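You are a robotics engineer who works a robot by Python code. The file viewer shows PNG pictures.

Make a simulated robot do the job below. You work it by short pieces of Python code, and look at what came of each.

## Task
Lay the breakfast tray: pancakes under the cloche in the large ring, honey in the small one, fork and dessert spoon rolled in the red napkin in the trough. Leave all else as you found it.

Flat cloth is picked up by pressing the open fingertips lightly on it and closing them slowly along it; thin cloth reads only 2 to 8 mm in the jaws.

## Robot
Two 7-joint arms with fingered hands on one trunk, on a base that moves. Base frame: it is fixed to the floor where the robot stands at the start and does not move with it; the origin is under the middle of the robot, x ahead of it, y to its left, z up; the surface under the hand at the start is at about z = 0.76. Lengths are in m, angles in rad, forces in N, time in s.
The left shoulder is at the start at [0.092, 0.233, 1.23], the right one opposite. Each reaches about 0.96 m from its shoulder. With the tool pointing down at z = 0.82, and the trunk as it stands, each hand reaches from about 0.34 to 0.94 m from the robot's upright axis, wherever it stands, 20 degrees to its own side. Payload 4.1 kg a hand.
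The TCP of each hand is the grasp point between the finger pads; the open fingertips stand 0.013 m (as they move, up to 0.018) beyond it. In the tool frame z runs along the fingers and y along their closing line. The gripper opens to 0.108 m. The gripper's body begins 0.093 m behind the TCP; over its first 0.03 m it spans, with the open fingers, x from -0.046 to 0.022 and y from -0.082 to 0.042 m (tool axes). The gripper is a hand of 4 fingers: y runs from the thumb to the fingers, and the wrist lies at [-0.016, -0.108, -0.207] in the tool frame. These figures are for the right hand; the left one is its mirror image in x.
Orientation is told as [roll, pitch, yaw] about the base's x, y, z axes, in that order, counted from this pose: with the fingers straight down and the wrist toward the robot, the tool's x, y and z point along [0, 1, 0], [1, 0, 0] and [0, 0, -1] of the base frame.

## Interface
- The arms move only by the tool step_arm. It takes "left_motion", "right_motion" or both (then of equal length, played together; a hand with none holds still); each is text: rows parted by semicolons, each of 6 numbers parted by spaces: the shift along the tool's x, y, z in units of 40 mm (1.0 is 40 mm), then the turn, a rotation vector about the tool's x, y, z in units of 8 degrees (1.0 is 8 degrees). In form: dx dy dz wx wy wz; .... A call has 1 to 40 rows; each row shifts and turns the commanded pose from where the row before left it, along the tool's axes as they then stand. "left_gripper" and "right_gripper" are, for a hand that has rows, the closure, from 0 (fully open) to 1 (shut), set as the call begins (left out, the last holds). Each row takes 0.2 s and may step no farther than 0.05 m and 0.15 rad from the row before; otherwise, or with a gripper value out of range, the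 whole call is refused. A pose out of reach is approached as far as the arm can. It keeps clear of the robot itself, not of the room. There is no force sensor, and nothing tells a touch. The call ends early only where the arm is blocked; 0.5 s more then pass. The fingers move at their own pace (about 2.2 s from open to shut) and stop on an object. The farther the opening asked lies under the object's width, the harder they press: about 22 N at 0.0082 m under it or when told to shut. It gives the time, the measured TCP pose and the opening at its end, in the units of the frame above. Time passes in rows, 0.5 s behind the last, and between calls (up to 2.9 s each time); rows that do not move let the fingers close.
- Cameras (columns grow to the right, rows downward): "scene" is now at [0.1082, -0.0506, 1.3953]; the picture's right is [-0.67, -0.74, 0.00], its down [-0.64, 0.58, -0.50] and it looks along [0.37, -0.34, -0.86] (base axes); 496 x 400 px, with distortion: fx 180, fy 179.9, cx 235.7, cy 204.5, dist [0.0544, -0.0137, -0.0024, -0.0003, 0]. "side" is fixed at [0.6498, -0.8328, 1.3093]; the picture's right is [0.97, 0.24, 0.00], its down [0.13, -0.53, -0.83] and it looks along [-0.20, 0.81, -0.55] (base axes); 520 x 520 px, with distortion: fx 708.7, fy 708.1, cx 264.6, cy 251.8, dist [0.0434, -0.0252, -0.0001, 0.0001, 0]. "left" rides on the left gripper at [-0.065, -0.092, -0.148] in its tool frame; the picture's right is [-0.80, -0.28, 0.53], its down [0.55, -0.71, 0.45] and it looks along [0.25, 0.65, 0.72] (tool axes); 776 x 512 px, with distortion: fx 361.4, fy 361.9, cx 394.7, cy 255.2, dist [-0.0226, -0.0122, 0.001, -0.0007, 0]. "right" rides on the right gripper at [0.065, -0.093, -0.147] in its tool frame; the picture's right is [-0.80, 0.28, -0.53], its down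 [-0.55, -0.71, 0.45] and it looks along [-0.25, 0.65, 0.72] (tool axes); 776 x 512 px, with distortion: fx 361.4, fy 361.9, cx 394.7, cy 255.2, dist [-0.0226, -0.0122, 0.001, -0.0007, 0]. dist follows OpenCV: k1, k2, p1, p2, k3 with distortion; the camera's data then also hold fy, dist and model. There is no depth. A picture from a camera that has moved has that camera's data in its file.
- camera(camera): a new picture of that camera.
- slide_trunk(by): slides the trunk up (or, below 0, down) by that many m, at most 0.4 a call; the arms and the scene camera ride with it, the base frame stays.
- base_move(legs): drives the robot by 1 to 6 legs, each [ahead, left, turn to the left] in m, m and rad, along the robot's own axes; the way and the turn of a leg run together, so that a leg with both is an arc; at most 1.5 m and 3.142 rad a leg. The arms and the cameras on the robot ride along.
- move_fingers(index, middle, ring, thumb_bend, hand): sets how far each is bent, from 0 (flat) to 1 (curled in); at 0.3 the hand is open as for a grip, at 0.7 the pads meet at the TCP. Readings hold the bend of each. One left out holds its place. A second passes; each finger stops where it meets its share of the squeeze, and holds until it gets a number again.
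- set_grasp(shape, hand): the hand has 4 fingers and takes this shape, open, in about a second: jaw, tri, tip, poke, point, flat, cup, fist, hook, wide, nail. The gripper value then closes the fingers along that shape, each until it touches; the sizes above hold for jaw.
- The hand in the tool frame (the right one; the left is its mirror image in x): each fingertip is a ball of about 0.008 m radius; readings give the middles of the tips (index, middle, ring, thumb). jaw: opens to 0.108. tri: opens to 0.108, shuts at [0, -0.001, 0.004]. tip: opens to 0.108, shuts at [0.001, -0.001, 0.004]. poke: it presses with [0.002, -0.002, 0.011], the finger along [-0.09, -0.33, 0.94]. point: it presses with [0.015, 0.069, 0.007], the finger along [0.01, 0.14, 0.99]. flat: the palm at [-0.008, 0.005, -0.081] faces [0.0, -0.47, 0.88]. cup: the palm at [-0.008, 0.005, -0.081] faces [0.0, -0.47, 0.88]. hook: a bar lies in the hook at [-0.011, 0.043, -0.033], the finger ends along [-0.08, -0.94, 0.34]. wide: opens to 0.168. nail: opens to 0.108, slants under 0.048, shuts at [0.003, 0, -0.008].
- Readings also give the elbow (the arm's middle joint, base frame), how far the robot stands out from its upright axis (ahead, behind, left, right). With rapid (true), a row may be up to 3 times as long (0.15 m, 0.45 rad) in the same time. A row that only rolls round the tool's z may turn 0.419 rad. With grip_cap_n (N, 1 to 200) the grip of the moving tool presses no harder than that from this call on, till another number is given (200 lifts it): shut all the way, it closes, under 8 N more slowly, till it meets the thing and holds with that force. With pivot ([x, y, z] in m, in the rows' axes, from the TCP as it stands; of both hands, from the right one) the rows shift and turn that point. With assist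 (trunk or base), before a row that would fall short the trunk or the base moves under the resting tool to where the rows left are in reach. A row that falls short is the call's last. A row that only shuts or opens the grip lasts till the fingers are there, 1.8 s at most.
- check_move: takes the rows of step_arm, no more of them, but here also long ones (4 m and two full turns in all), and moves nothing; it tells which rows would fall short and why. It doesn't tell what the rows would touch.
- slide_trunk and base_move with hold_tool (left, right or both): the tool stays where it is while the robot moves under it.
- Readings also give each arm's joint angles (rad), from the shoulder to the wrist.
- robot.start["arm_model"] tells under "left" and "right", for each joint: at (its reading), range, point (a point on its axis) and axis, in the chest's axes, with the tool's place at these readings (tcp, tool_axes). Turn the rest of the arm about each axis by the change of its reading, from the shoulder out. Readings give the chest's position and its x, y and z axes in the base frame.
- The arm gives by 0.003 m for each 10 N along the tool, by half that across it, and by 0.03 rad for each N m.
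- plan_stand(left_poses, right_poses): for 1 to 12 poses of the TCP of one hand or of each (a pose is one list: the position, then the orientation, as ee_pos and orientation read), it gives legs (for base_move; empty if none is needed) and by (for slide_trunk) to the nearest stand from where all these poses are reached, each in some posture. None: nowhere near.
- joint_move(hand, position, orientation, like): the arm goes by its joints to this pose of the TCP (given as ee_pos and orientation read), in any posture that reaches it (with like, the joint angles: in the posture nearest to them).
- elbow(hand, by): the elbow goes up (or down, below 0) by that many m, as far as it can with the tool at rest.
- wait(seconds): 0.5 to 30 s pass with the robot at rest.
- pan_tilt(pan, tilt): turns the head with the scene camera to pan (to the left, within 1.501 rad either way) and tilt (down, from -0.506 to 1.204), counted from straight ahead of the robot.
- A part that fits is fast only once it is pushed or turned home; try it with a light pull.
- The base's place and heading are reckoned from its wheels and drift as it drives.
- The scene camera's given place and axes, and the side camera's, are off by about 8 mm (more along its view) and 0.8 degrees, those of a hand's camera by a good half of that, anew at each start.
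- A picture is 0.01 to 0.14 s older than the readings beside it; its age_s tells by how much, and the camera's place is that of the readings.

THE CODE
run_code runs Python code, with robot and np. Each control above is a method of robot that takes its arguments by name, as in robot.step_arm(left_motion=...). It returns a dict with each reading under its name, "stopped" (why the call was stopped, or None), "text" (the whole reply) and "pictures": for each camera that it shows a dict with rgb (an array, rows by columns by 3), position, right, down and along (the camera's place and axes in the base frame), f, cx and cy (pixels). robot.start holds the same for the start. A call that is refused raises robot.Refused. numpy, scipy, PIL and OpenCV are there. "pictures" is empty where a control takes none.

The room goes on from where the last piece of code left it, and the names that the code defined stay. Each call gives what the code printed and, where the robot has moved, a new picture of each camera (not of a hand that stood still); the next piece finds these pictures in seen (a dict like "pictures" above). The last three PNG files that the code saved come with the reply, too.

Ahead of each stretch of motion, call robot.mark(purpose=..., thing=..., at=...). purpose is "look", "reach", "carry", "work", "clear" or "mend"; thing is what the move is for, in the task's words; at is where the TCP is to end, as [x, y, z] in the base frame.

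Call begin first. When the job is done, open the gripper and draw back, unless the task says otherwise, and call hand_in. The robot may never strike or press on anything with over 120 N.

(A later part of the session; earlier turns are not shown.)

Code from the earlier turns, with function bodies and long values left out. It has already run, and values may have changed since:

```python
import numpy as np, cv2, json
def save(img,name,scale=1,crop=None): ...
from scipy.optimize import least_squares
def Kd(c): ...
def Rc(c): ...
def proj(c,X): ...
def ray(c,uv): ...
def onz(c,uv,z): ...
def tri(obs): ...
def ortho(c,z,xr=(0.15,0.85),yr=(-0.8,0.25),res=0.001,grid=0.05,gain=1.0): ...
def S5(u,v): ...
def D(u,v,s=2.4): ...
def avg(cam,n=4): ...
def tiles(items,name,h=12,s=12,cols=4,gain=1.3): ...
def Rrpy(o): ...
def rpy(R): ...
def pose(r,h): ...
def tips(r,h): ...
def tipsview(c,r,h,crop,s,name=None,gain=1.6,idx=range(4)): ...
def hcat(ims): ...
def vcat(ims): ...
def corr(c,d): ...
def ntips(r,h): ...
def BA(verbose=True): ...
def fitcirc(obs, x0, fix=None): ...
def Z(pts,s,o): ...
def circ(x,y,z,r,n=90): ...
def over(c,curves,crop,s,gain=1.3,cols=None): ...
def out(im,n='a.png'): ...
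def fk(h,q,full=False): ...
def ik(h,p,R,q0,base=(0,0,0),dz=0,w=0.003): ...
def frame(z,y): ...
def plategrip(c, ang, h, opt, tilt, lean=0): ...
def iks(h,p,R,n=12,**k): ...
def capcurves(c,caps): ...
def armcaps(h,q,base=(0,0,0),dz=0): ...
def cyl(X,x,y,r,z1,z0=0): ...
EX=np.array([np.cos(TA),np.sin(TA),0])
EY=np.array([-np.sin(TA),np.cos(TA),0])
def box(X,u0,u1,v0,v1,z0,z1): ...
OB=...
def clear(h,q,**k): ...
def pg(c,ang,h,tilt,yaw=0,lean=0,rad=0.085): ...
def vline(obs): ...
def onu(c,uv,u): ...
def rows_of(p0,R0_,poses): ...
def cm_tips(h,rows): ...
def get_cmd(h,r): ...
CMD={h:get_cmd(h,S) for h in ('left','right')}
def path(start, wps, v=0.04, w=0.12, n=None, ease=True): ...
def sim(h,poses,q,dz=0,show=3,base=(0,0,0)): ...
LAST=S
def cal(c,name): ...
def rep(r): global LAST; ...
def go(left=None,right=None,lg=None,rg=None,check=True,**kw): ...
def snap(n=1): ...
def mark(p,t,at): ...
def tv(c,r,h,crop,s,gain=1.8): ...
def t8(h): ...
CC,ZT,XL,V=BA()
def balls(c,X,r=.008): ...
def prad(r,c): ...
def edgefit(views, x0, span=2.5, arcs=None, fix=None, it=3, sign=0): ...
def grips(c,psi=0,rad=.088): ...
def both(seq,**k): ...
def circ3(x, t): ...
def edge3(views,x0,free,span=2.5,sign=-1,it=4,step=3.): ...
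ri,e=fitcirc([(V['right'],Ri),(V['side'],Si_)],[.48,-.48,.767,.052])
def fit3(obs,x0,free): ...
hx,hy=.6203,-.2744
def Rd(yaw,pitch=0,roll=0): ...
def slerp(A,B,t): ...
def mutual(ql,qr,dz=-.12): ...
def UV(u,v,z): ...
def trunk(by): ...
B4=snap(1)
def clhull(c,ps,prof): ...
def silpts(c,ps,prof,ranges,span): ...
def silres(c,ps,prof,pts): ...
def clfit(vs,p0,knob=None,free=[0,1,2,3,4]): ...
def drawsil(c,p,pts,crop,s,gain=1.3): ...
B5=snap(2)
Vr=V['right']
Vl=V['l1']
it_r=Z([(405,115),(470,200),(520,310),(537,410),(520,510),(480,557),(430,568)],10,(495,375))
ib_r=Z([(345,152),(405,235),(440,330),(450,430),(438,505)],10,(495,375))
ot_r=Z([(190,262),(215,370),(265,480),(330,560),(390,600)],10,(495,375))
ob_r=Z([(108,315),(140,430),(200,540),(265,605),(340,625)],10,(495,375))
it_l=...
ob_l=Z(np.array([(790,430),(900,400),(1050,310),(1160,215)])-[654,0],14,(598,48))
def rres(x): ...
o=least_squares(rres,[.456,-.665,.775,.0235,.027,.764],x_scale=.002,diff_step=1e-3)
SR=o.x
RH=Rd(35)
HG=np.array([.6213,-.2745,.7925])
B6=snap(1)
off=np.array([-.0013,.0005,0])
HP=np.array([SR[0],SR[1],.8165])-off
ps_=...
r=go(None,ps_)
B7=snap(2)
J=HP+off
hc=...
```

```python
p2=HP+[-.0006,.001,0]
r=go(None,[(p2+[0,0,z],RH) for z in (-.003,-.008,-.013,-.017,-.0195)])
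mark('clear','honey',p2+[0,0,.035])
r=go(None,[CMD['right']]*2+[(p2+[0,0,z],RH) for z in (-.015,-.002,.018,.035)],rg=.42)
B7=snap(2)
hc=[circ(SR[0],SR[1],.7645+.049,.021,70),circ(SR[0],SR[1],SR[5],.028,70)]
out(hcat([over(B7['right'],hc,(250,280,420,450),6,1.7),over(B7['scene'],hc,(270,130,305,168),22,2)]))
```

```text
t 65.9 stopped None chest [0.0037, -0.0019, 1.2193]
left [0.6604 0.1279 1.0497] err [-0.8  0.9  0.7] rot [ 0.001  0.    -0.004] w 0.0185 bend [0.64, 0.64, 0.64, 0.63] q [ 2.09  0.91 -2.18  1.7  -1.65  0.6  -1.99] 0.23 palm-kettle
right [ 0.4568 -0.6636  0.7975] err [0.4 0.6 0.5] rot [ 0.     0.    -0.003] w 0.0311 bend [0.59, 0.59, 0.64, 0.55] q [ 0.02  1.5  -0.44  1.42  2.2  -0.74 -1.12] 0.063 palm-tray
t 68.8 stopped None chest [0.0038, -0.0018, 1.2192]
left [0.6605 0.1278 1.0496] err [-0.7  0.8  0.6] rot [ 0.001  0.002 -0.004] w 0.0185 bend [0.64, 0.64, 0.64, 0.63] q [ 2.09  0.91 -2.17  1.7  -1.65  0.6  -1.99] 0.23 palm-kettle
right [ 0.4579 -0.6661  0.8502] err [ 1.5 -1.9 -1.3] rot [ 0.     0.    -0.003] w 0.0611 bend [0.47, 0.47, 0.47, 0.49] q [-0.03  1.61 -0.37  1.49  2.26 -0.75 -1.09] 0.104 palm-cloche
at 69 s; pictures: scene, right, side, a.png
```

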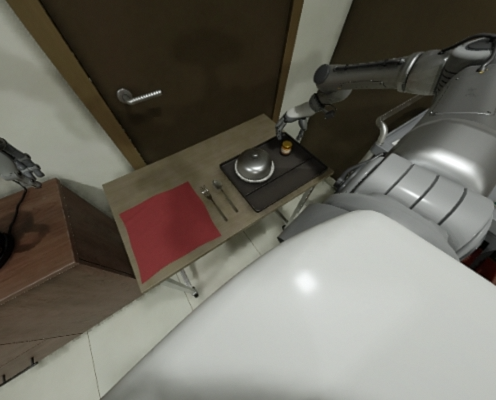

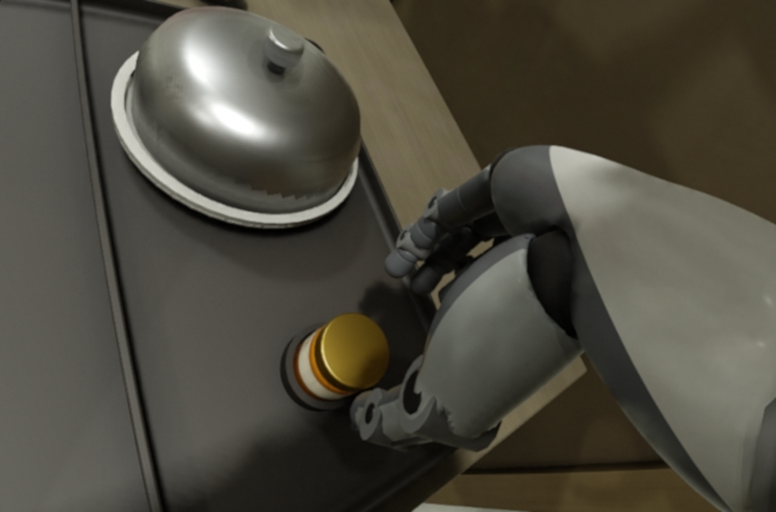

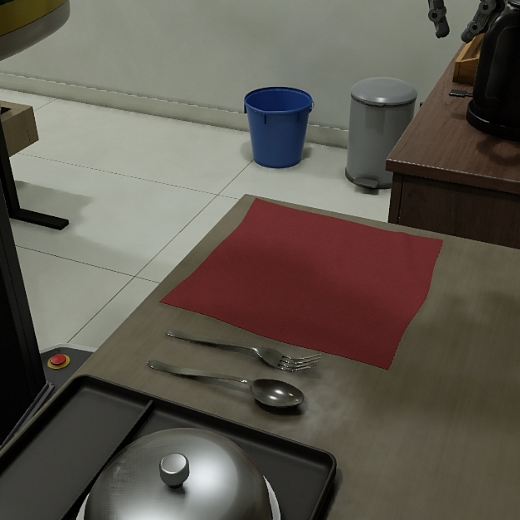

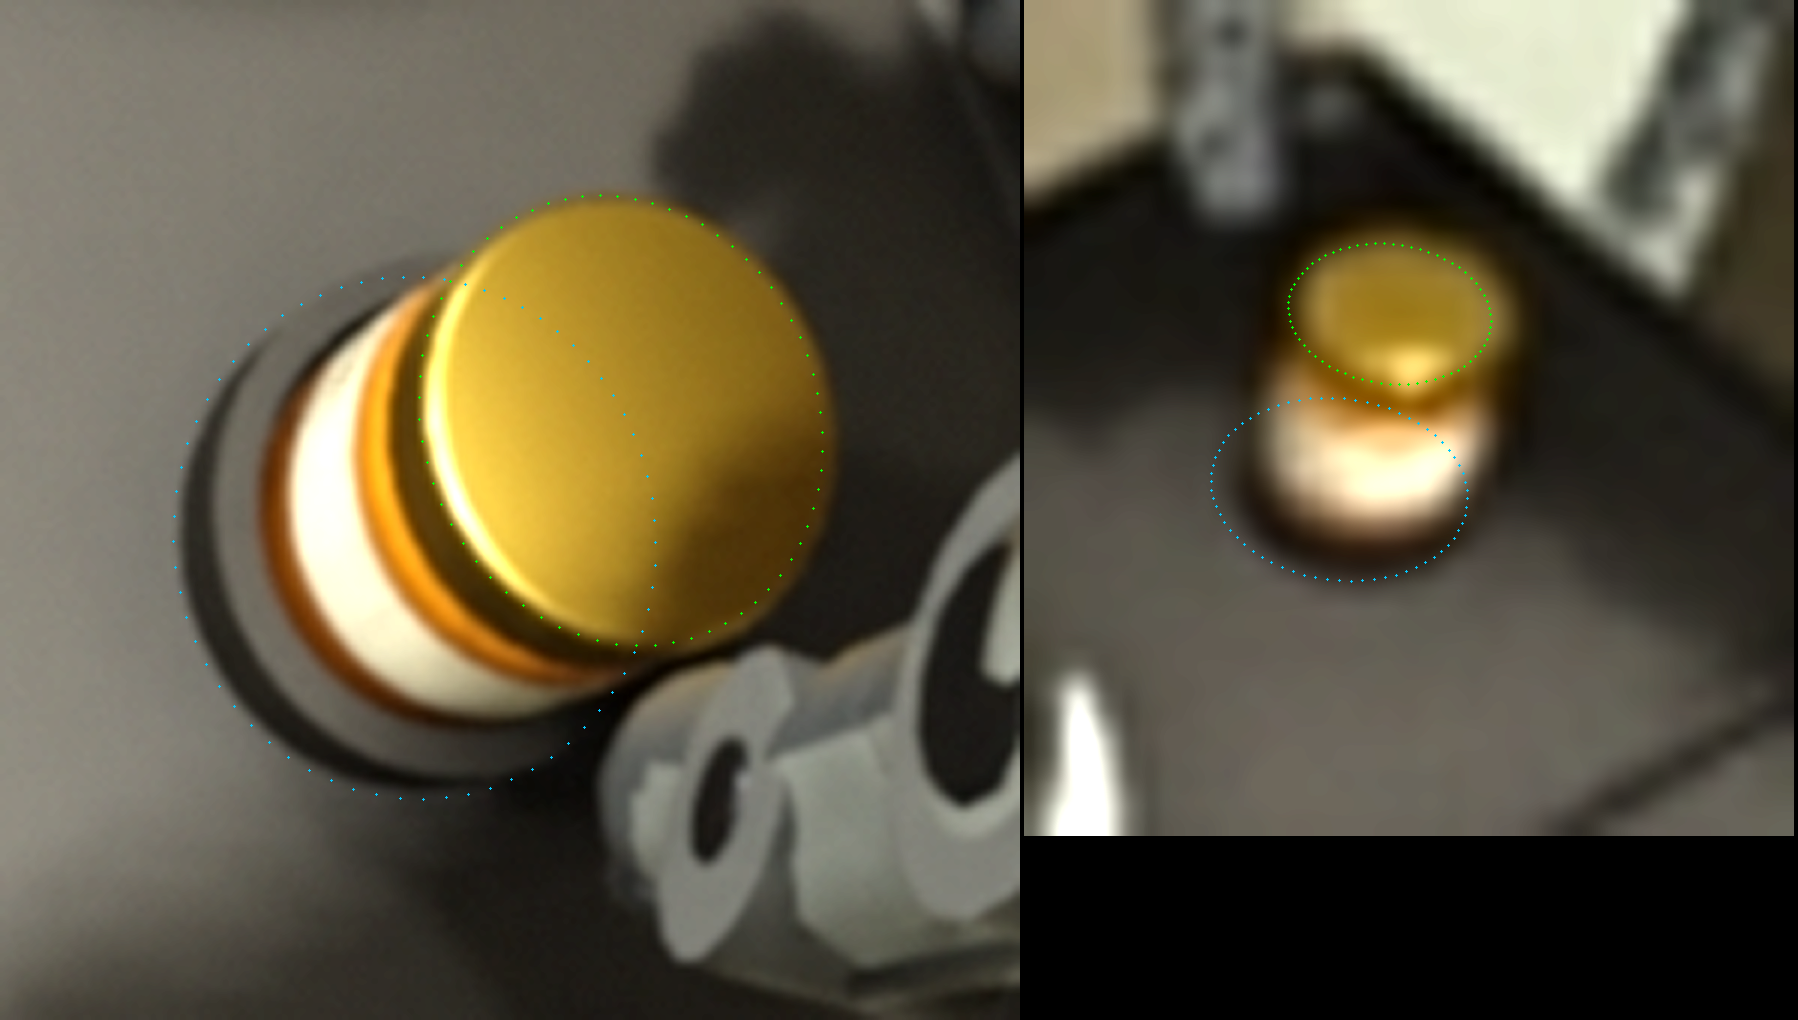

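```python
SD=cal(avg('side',4),'side')
out(vcat([over(SD,[],(140,320,330,420),8,1.5),over(B5['right'],[],(0,85,260,235),6,1.3)]))
def orthoUV(c,z,ur=(.32,.76),vr=(-.3,.24),res=.0005,grid=.05,gain=1.3):
    us=np.arange(ur[1],ur[0],-res); vs=np.arange(vr[1],vr[0],-res); VV,UU=np.meshgrid(vs,us)
    X=np.outer(UU.ravel(),EX)+np.outer(VV.ravel(),EY)+[0,0,z]; uv=proj(c,X); Y=(X-c['position'])@Rc(c).T
    uv[(Y[:,2]<.02)|(np.hypot(Y[:,0],Y[:,1])>1.8*Y[:,2])]=-100
    im=cv2.remap(c['rgb'],uv[:,0].reshape(UU.shape).astype(np.float32),uv[:,1].reshape(UU.shape).astype(np.float32),cv2.INTER_CUBIC); im=np.clip(im*float(gain),0,255).astype(np.uint8); ov=im.copy()
    for x in np.arange(np.ceil(ur[0]/grid)*grid,ur[1],grid):
        q=int(round((ur[1]-x)/res)); cv2.line(ov,(0,q),(im.shape[1],q),(0,255,255),1); [cv2.putText(i,'%.2f'%x,(2,q-2),0,.45,(255,255,0),1) for i in(im,ov)]
    for y in np.arange(np.ceil(vr[0]/grid)*grid,vr[1],grid):
        q=int(round((vr[1]-y)/res)); cv2.line(ov,(q,0),(q,im.shape[0]),(0,255,255),1); [cv2.putText(i,'%.2f'%y,(q+2,13),0,.45,(255,255,0),1) for i in(im,ov)]
    return cv2.addWeighted(im,.75,ov,.25,0)
out(hcat([orthoUV(c,z,(.38,.62),(-.25,-.12),.0003,.02) for c,z in ((SD,.765),(B5['right'],.765),(V['right'],.765),(B7['scene'],.765))]),'b.png')
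out(orthoUV(SD,.762),'c.png')
```

```text
at 69 s; pictures: a.png, b.png, c.png
```

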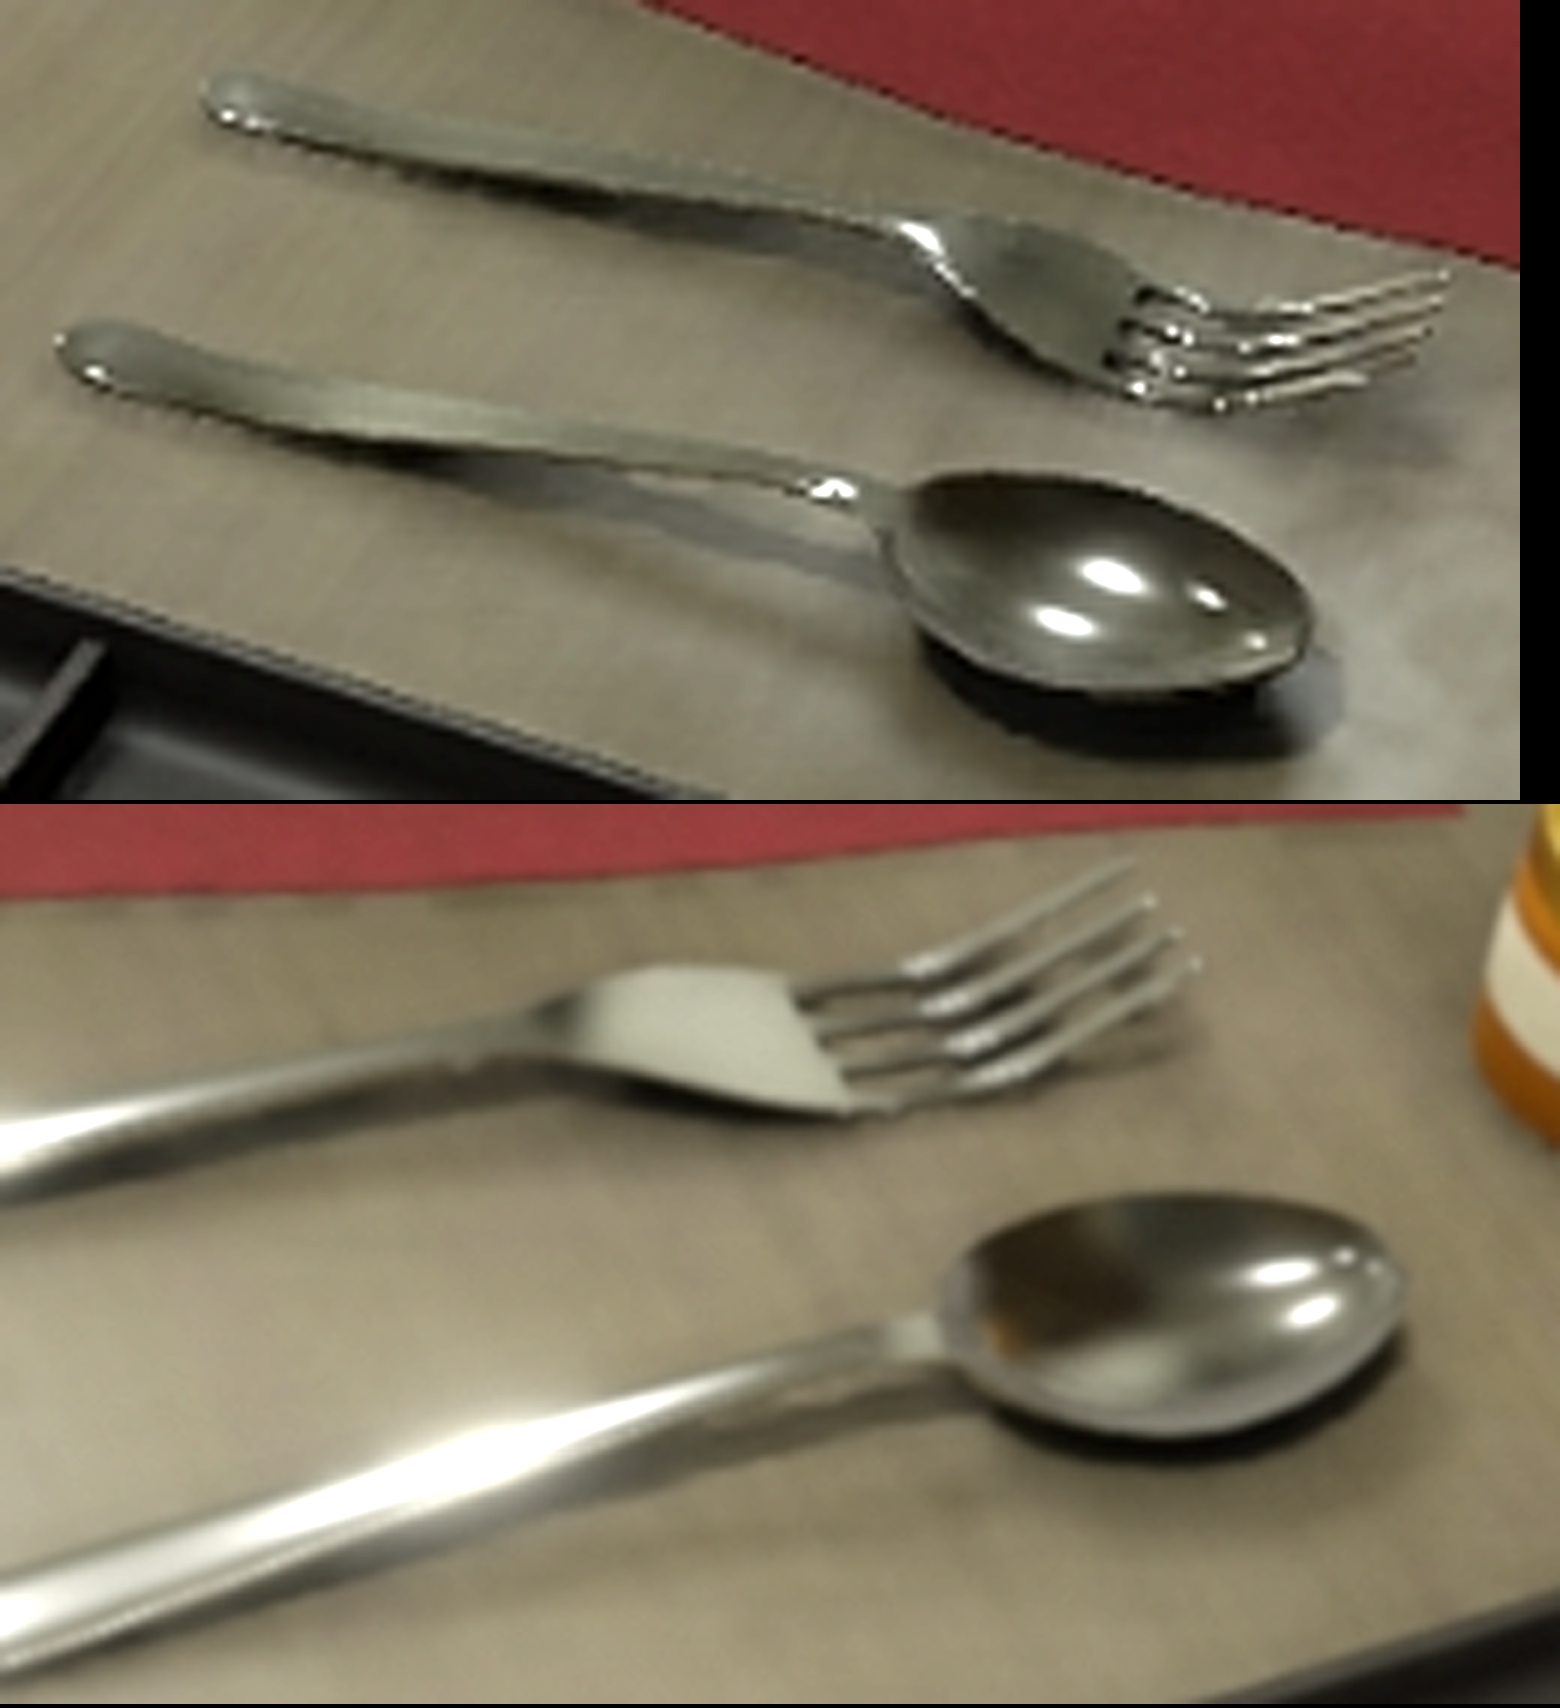

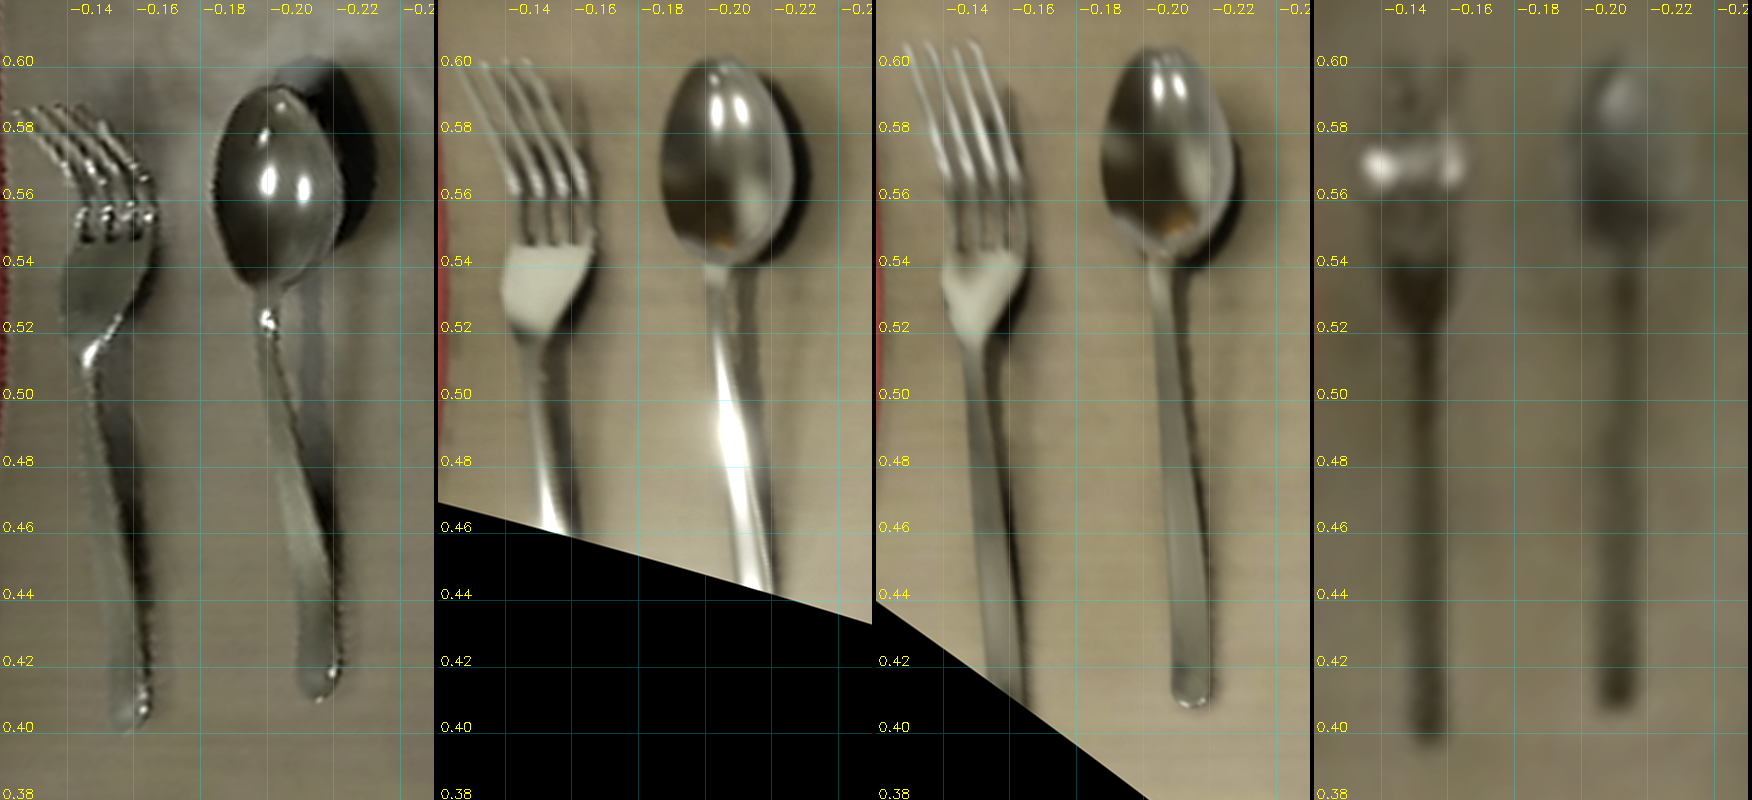

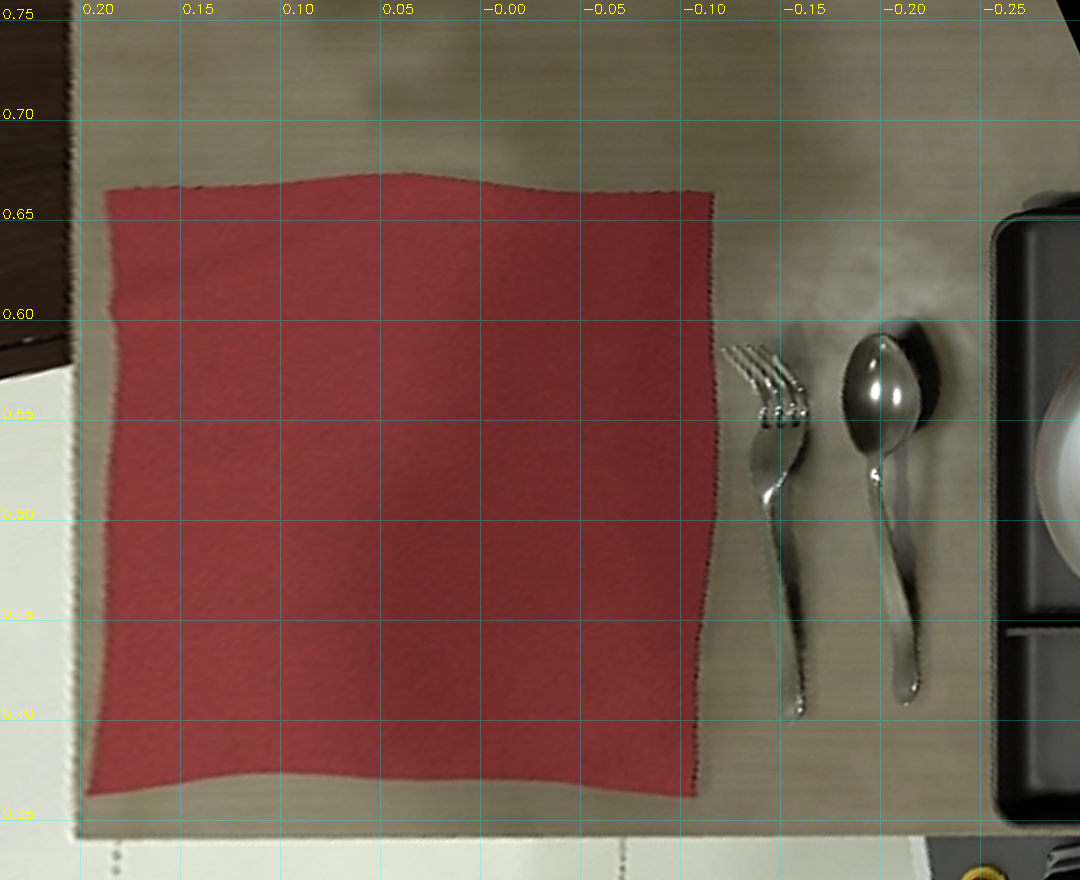

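```python
OB.pop('honey'); OB['honey']=lambda X:cyl(X,SR[0],SR[1],.023,.814)
YA=-9.1
RS=Rd(YA+90); SG=UV(.502,-.211,.7727)
ps_=path(CMD['right'],[(np.array([.455,-.62,.89]),slerp(CMD['right'][1],RS,.1)),(np.array([.455,-.46,.905]),slerp(CMD['right'][1],RS,.55)),(SG+[0,-.015,.07],RS),(SG+[0,0,.025],RS)],v=.045)
later=path((SG+[0,0,.025],RS),[(SG,RS),(SG+[0,0,.06],RS),(UV(.568,.037,.82),Rd(YA)),(UV(.568,.037,.775),Rd(YA))],ease=False,w=.14)
print(robot.check_move(right_motion=rows_of(*CMD['right'],ps_+later))['text'].split('\n')[0]); q=sim('right',ps_+later,LAST['right_joint angles'],dz=.01,show=4); print(mutual(LAST['left_joint angles'],q,.01))
mark('reach','dessert spoon',SG)
r=go(None,ps_,rg=.77)
B8=snap(2)
def tipsat(h,p,R,T): return p+np.array(T)@R.T
T=tipsat('right',SG,RS,r['right_fingertips'])
line=np.array([UV(u,-.211,z) for u,z in zip(np.linspace(.41,.53,40),np.interp(np.linspace(.41,.53,40),[.41,.44,.48,.53],[.761,.7615,.7665,.775]))])
out(hcat([over(B8['right'],[line,balls(B8['right'],T)],(250,200,470,480),4,1.4),over(B8['side'],[line,balls(B8['side'],T)],(140,300,330,430),5,1.5)]))
```

```text
every row is in reach
0 0.000 [-0.04  1.64 -0.37  1.54  2.27 -0.75 -1.07] [ 0.09 -0.62  1.23] 0.093 palm-honey
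4 0.000 [ 0.03  1.72 -0.39  1.95  2.14 -0.71 -0.94] [ 0.1  -0.62  1.27] 0.084 palm-cloche
8 0.000 [ 0.32  1.41 -0.6   2.18  1.68 -0.88 -0.68] [ 0.16 -0.61  1.16] 0.092 palm-cloche
12 0.000 [ 0.34  1.19 -0.76  2.08  1.49 -0.89 -0.74] [ 0.19 -0.58  1.08] 0.051 palm-cloche
16 0.000 [ 0.28  1.14 -0.66  2.26  1.08 -0.92 -0.08] [ 0.17 -0.58  1.06] 0.114 palm-cloche
20 0.000 [ 0.35  0.67 -0.75  2.21  0.4  -1.34  0.6 ] [ 0.22 -0.45  0.94] 0.105 upper-tray
24 0.000 [ 0.45  0.29 -0.85  1.95 -0.02 -1.66  1.04] [ 0.27 -0.31  0.89] 0.06 upper-tray
26 0.000 [ 0.41  0.25 -0.88  1.82 -0.11 -1.6   1.15] [ 0.25 -0.3   0.88] 0.056 palm-table
(0.21, 'cam', 'j6')
t 71.7 stopped None chest [0.0044, -0.0006, 1.2204]
left [0.6604 0.1277 1.0497] err [-0.8  0.7  0.7] rot [ 0.001  0.    -0.004] w 0.0185 bend [0.64, 0.64, 0.64, 0.63] q [ 2.09  0.9  -2.18  1.7  -1.66  0.6  -1.98] 0.232 palm-kettle
right [ 0.4605 -0.2889  0.7953] err [-1.8 -1.2 -2.4] rot [-0.001  0.002  0.002] w 0.0228 bend [0.61, 0.61, 0.61, 0.62] q [ 0.35  1.23 -0.74  2.13  1.51 -0.9  -0.72] 0.066 palm-cloche
at 72 s; pictures: scene, right, side, a.png
```

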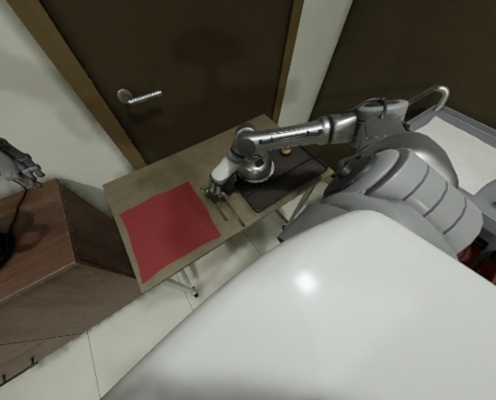

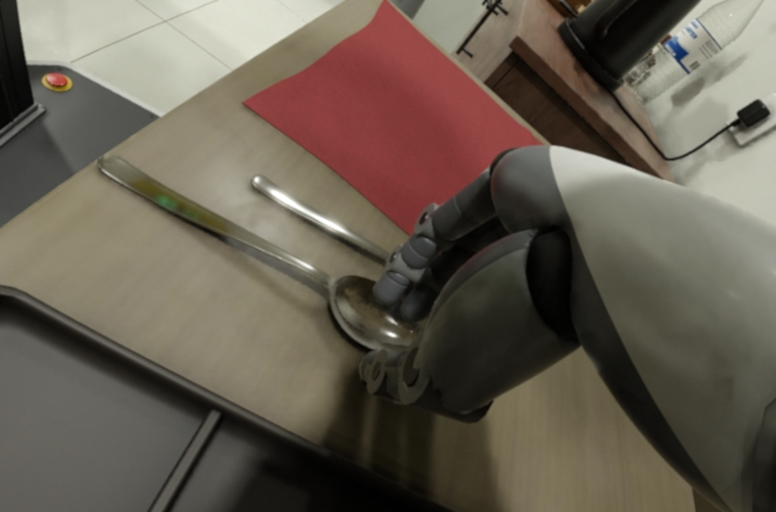

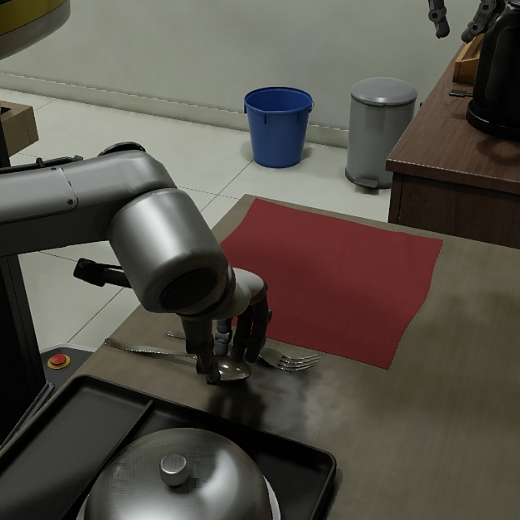

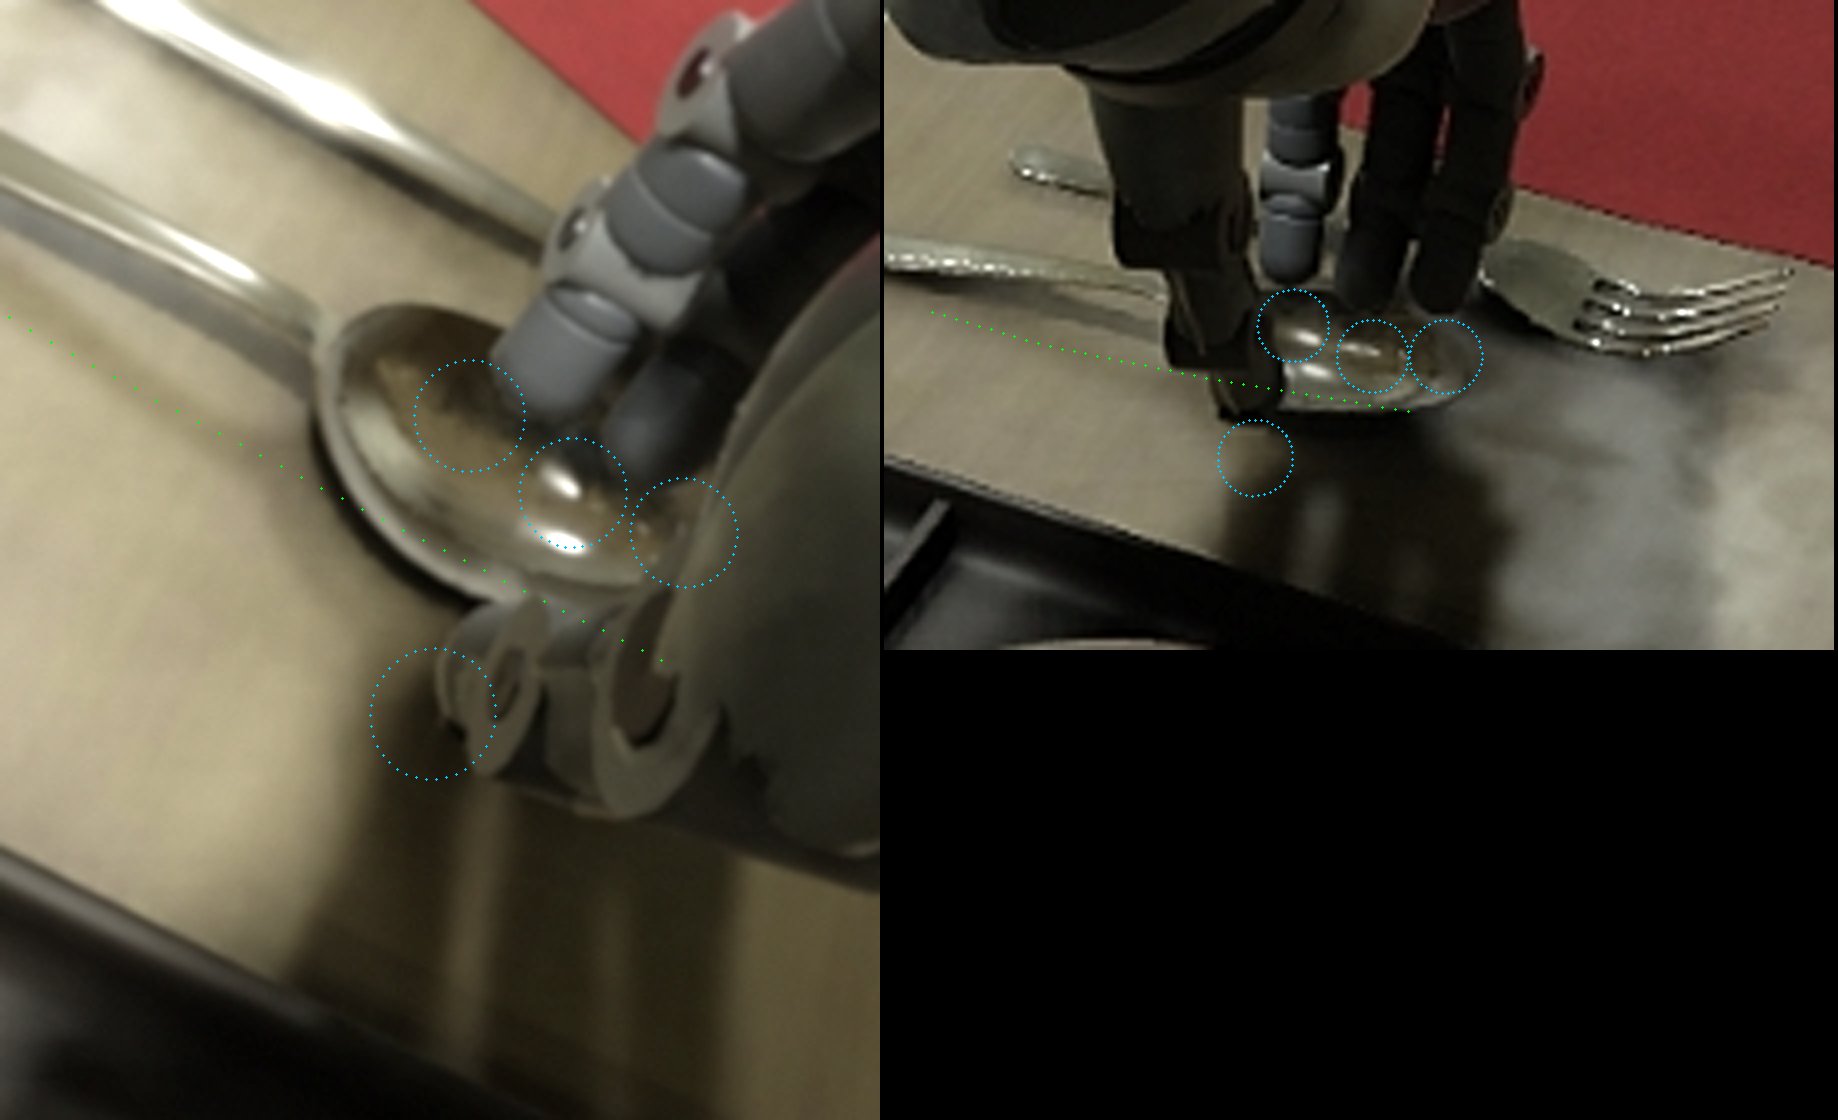

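```python
out(hcat([orthoUV(c,z,(.32,.62),(-.27,-.10),.0003,.02) for c,z in ((B8['side'],.765),(B8['right'],.765),(B8['scene'],.765))]),'b.png')
df=np.abs(B8['side']['rgb'].astype(int)-SD['rgb']).max(2); out(hcat([np.repeat(np.clip(df*4,0,255).astype(np.uint8)[...,None],3,2),B8['side']['rgb']]),'c.png')
out(vcat([over(B8['right'],[],(80,135,440,370),4,1.2),over(B8['side'],[],(90,315,290,400),7,1.5)]))
```

```text
at 72 s; pictures: b.png, c.png, a.png
```

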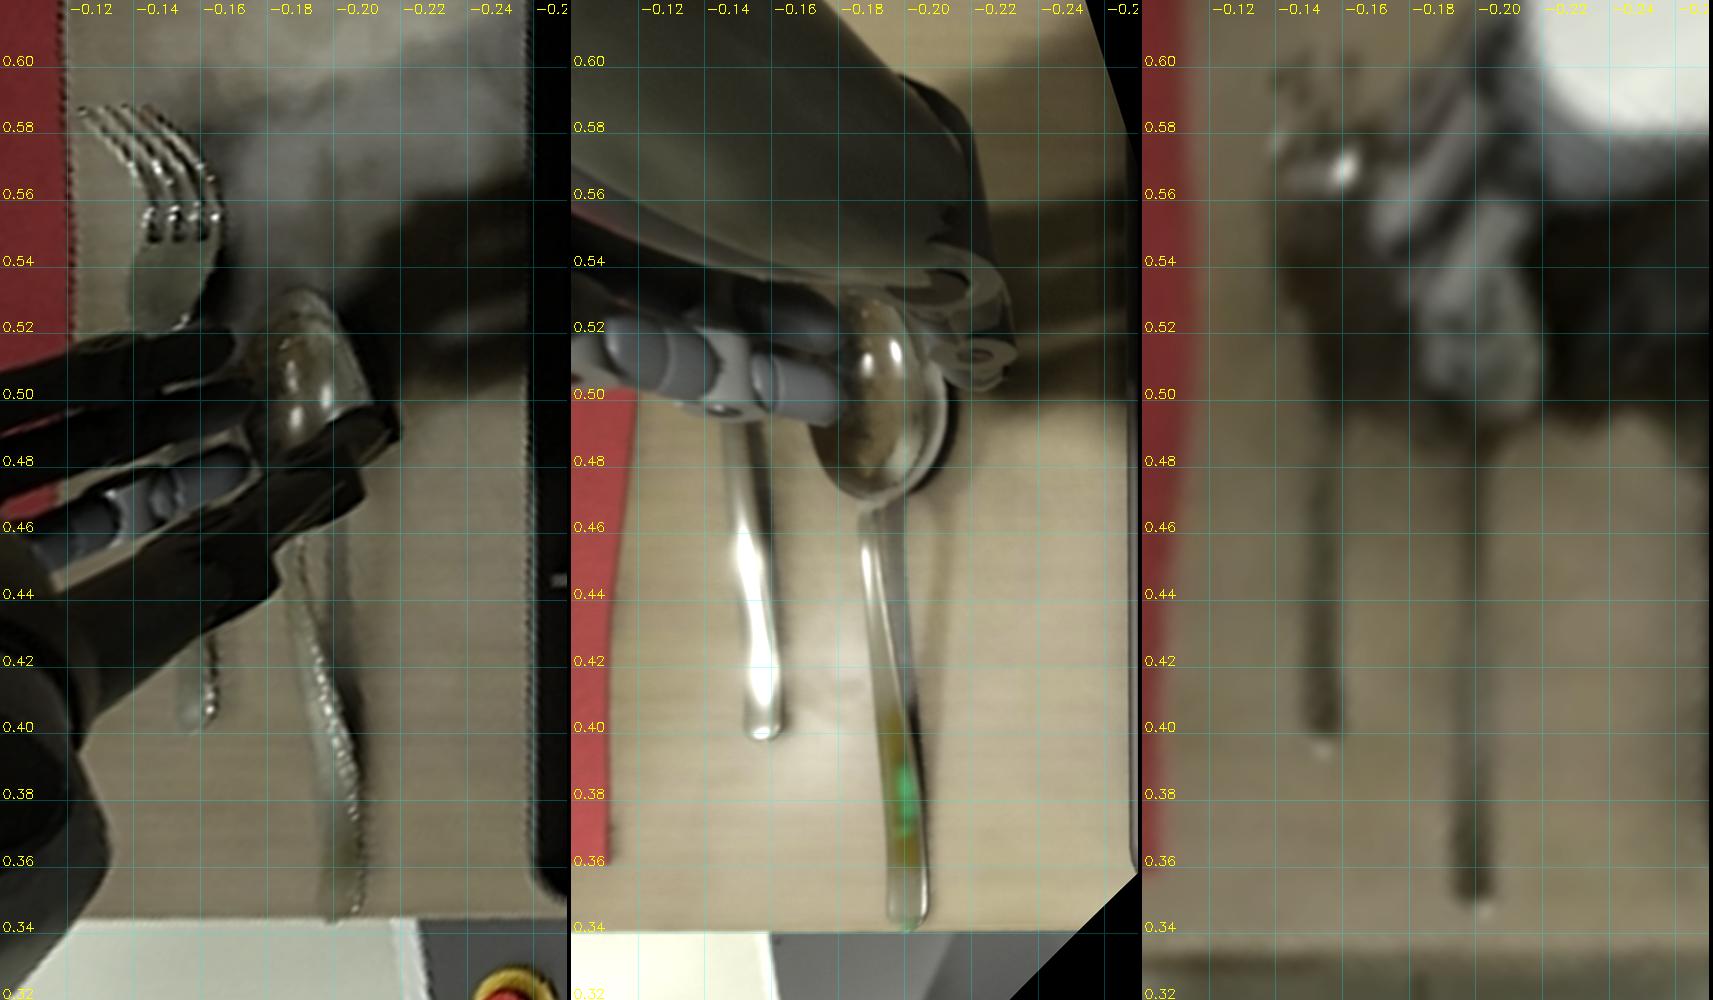

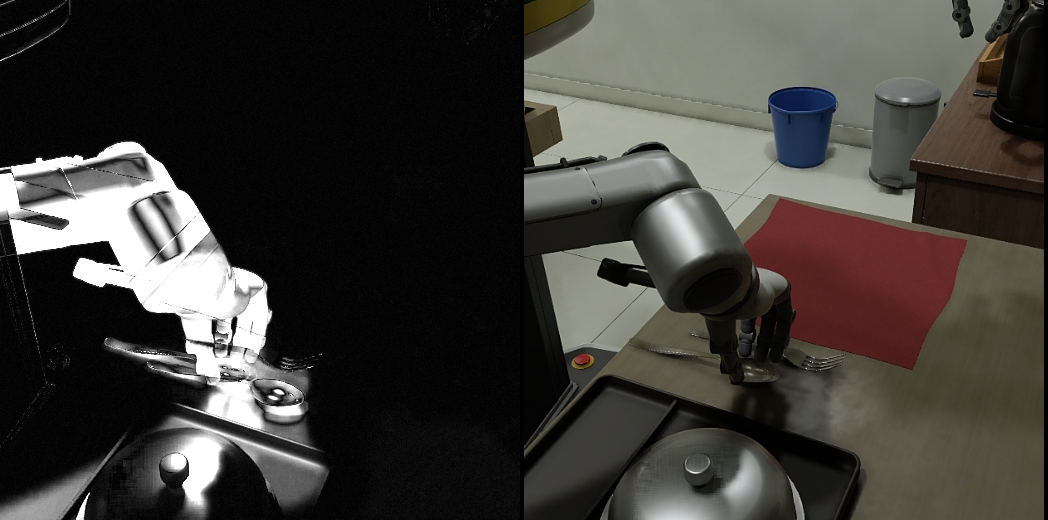

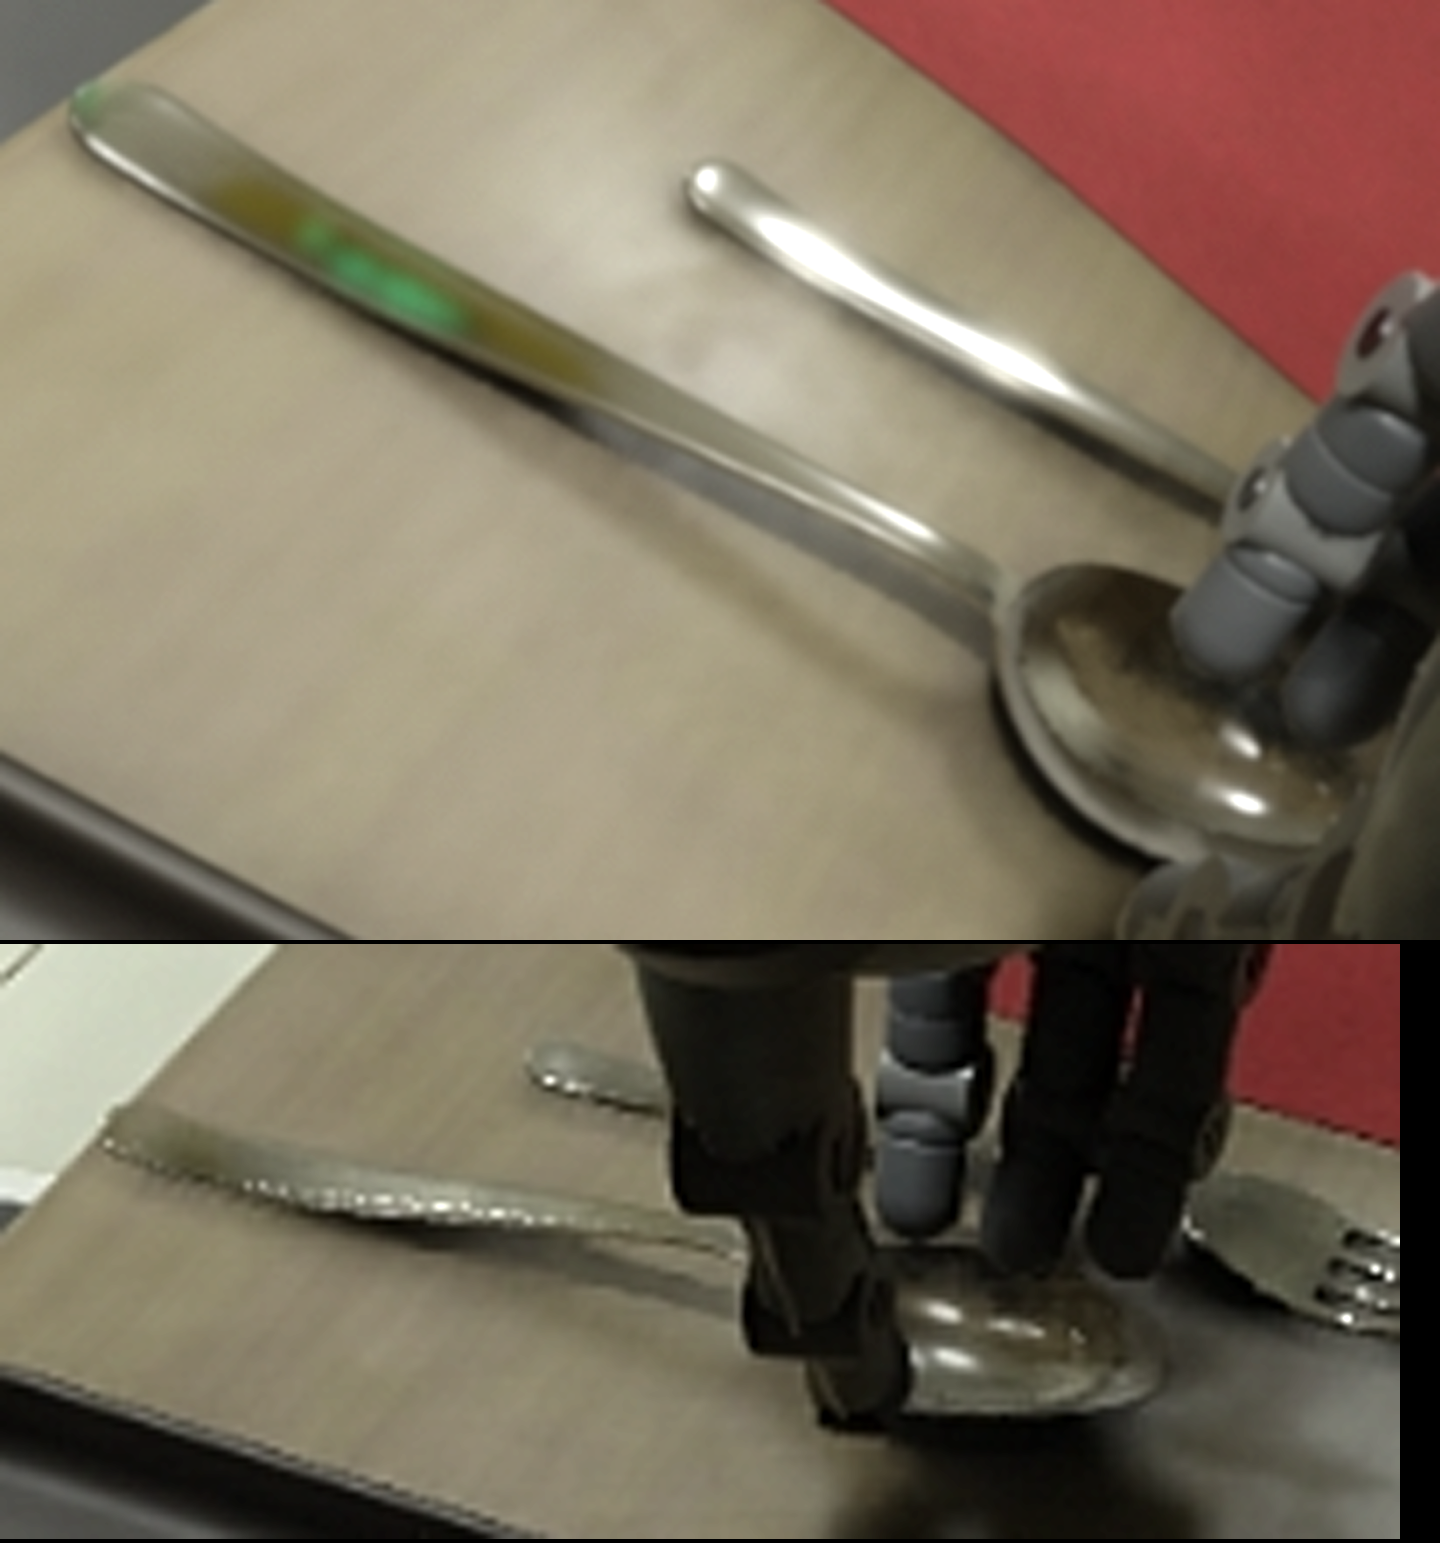

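```python
SG=UV(.436,-.1988,.7727)
mark('reach','dessert spoon',SG)
r=go(None,path(CMD['right'],[(SG+EX*.006+[0,0,.022],RS),(SG,RS)],v=.02))
B8=snap(1)
line=np.array([UV(u-.066,-.1988,z) for u,z in zip(np.linspace(.41,.53,40),np.interp(np.linspace(.41,.53,40),[.41,.44,.48,.53],[.761,.7615,.7665,.775]))])
out(hcat([over(B8['right'],[line,balls(B8['right'],tips(r,'right'))],(250,200,470,420),4,1.4),over(B8['side'],[line,balls(B8['side'],tips(r,'right'))],(100,300,290,410),5,1.5)]))
```

```text
t 73.9 stopped None chest [0.0045, -0.0012, 1.2205]
left [0.6604 0.1278 1.0497] err [-0.8  0.8  0.7] rot [ 0.001  0.    -0.004] w 0.0185 bend [0.64, 0.64, 0.64, 0.63] q [ 2.09  0.9  -2.18  1.7  -1.66  0.6  -1.99] 0.231 palm-kettle
right [ 0.3995 -0.2647  0.7733] err [0.4 0.6 0.6] rot [-0.001  0.002  0.002] w 0.0228 bend [0.61, 0.61, 0.61, 0.62] q [ 0.21  1.23 -0.78  2.27  1.3  -0.82 -0.6 ] 0.058 palm-table
at 74 s; pictures: scene, right, side, a.png
```

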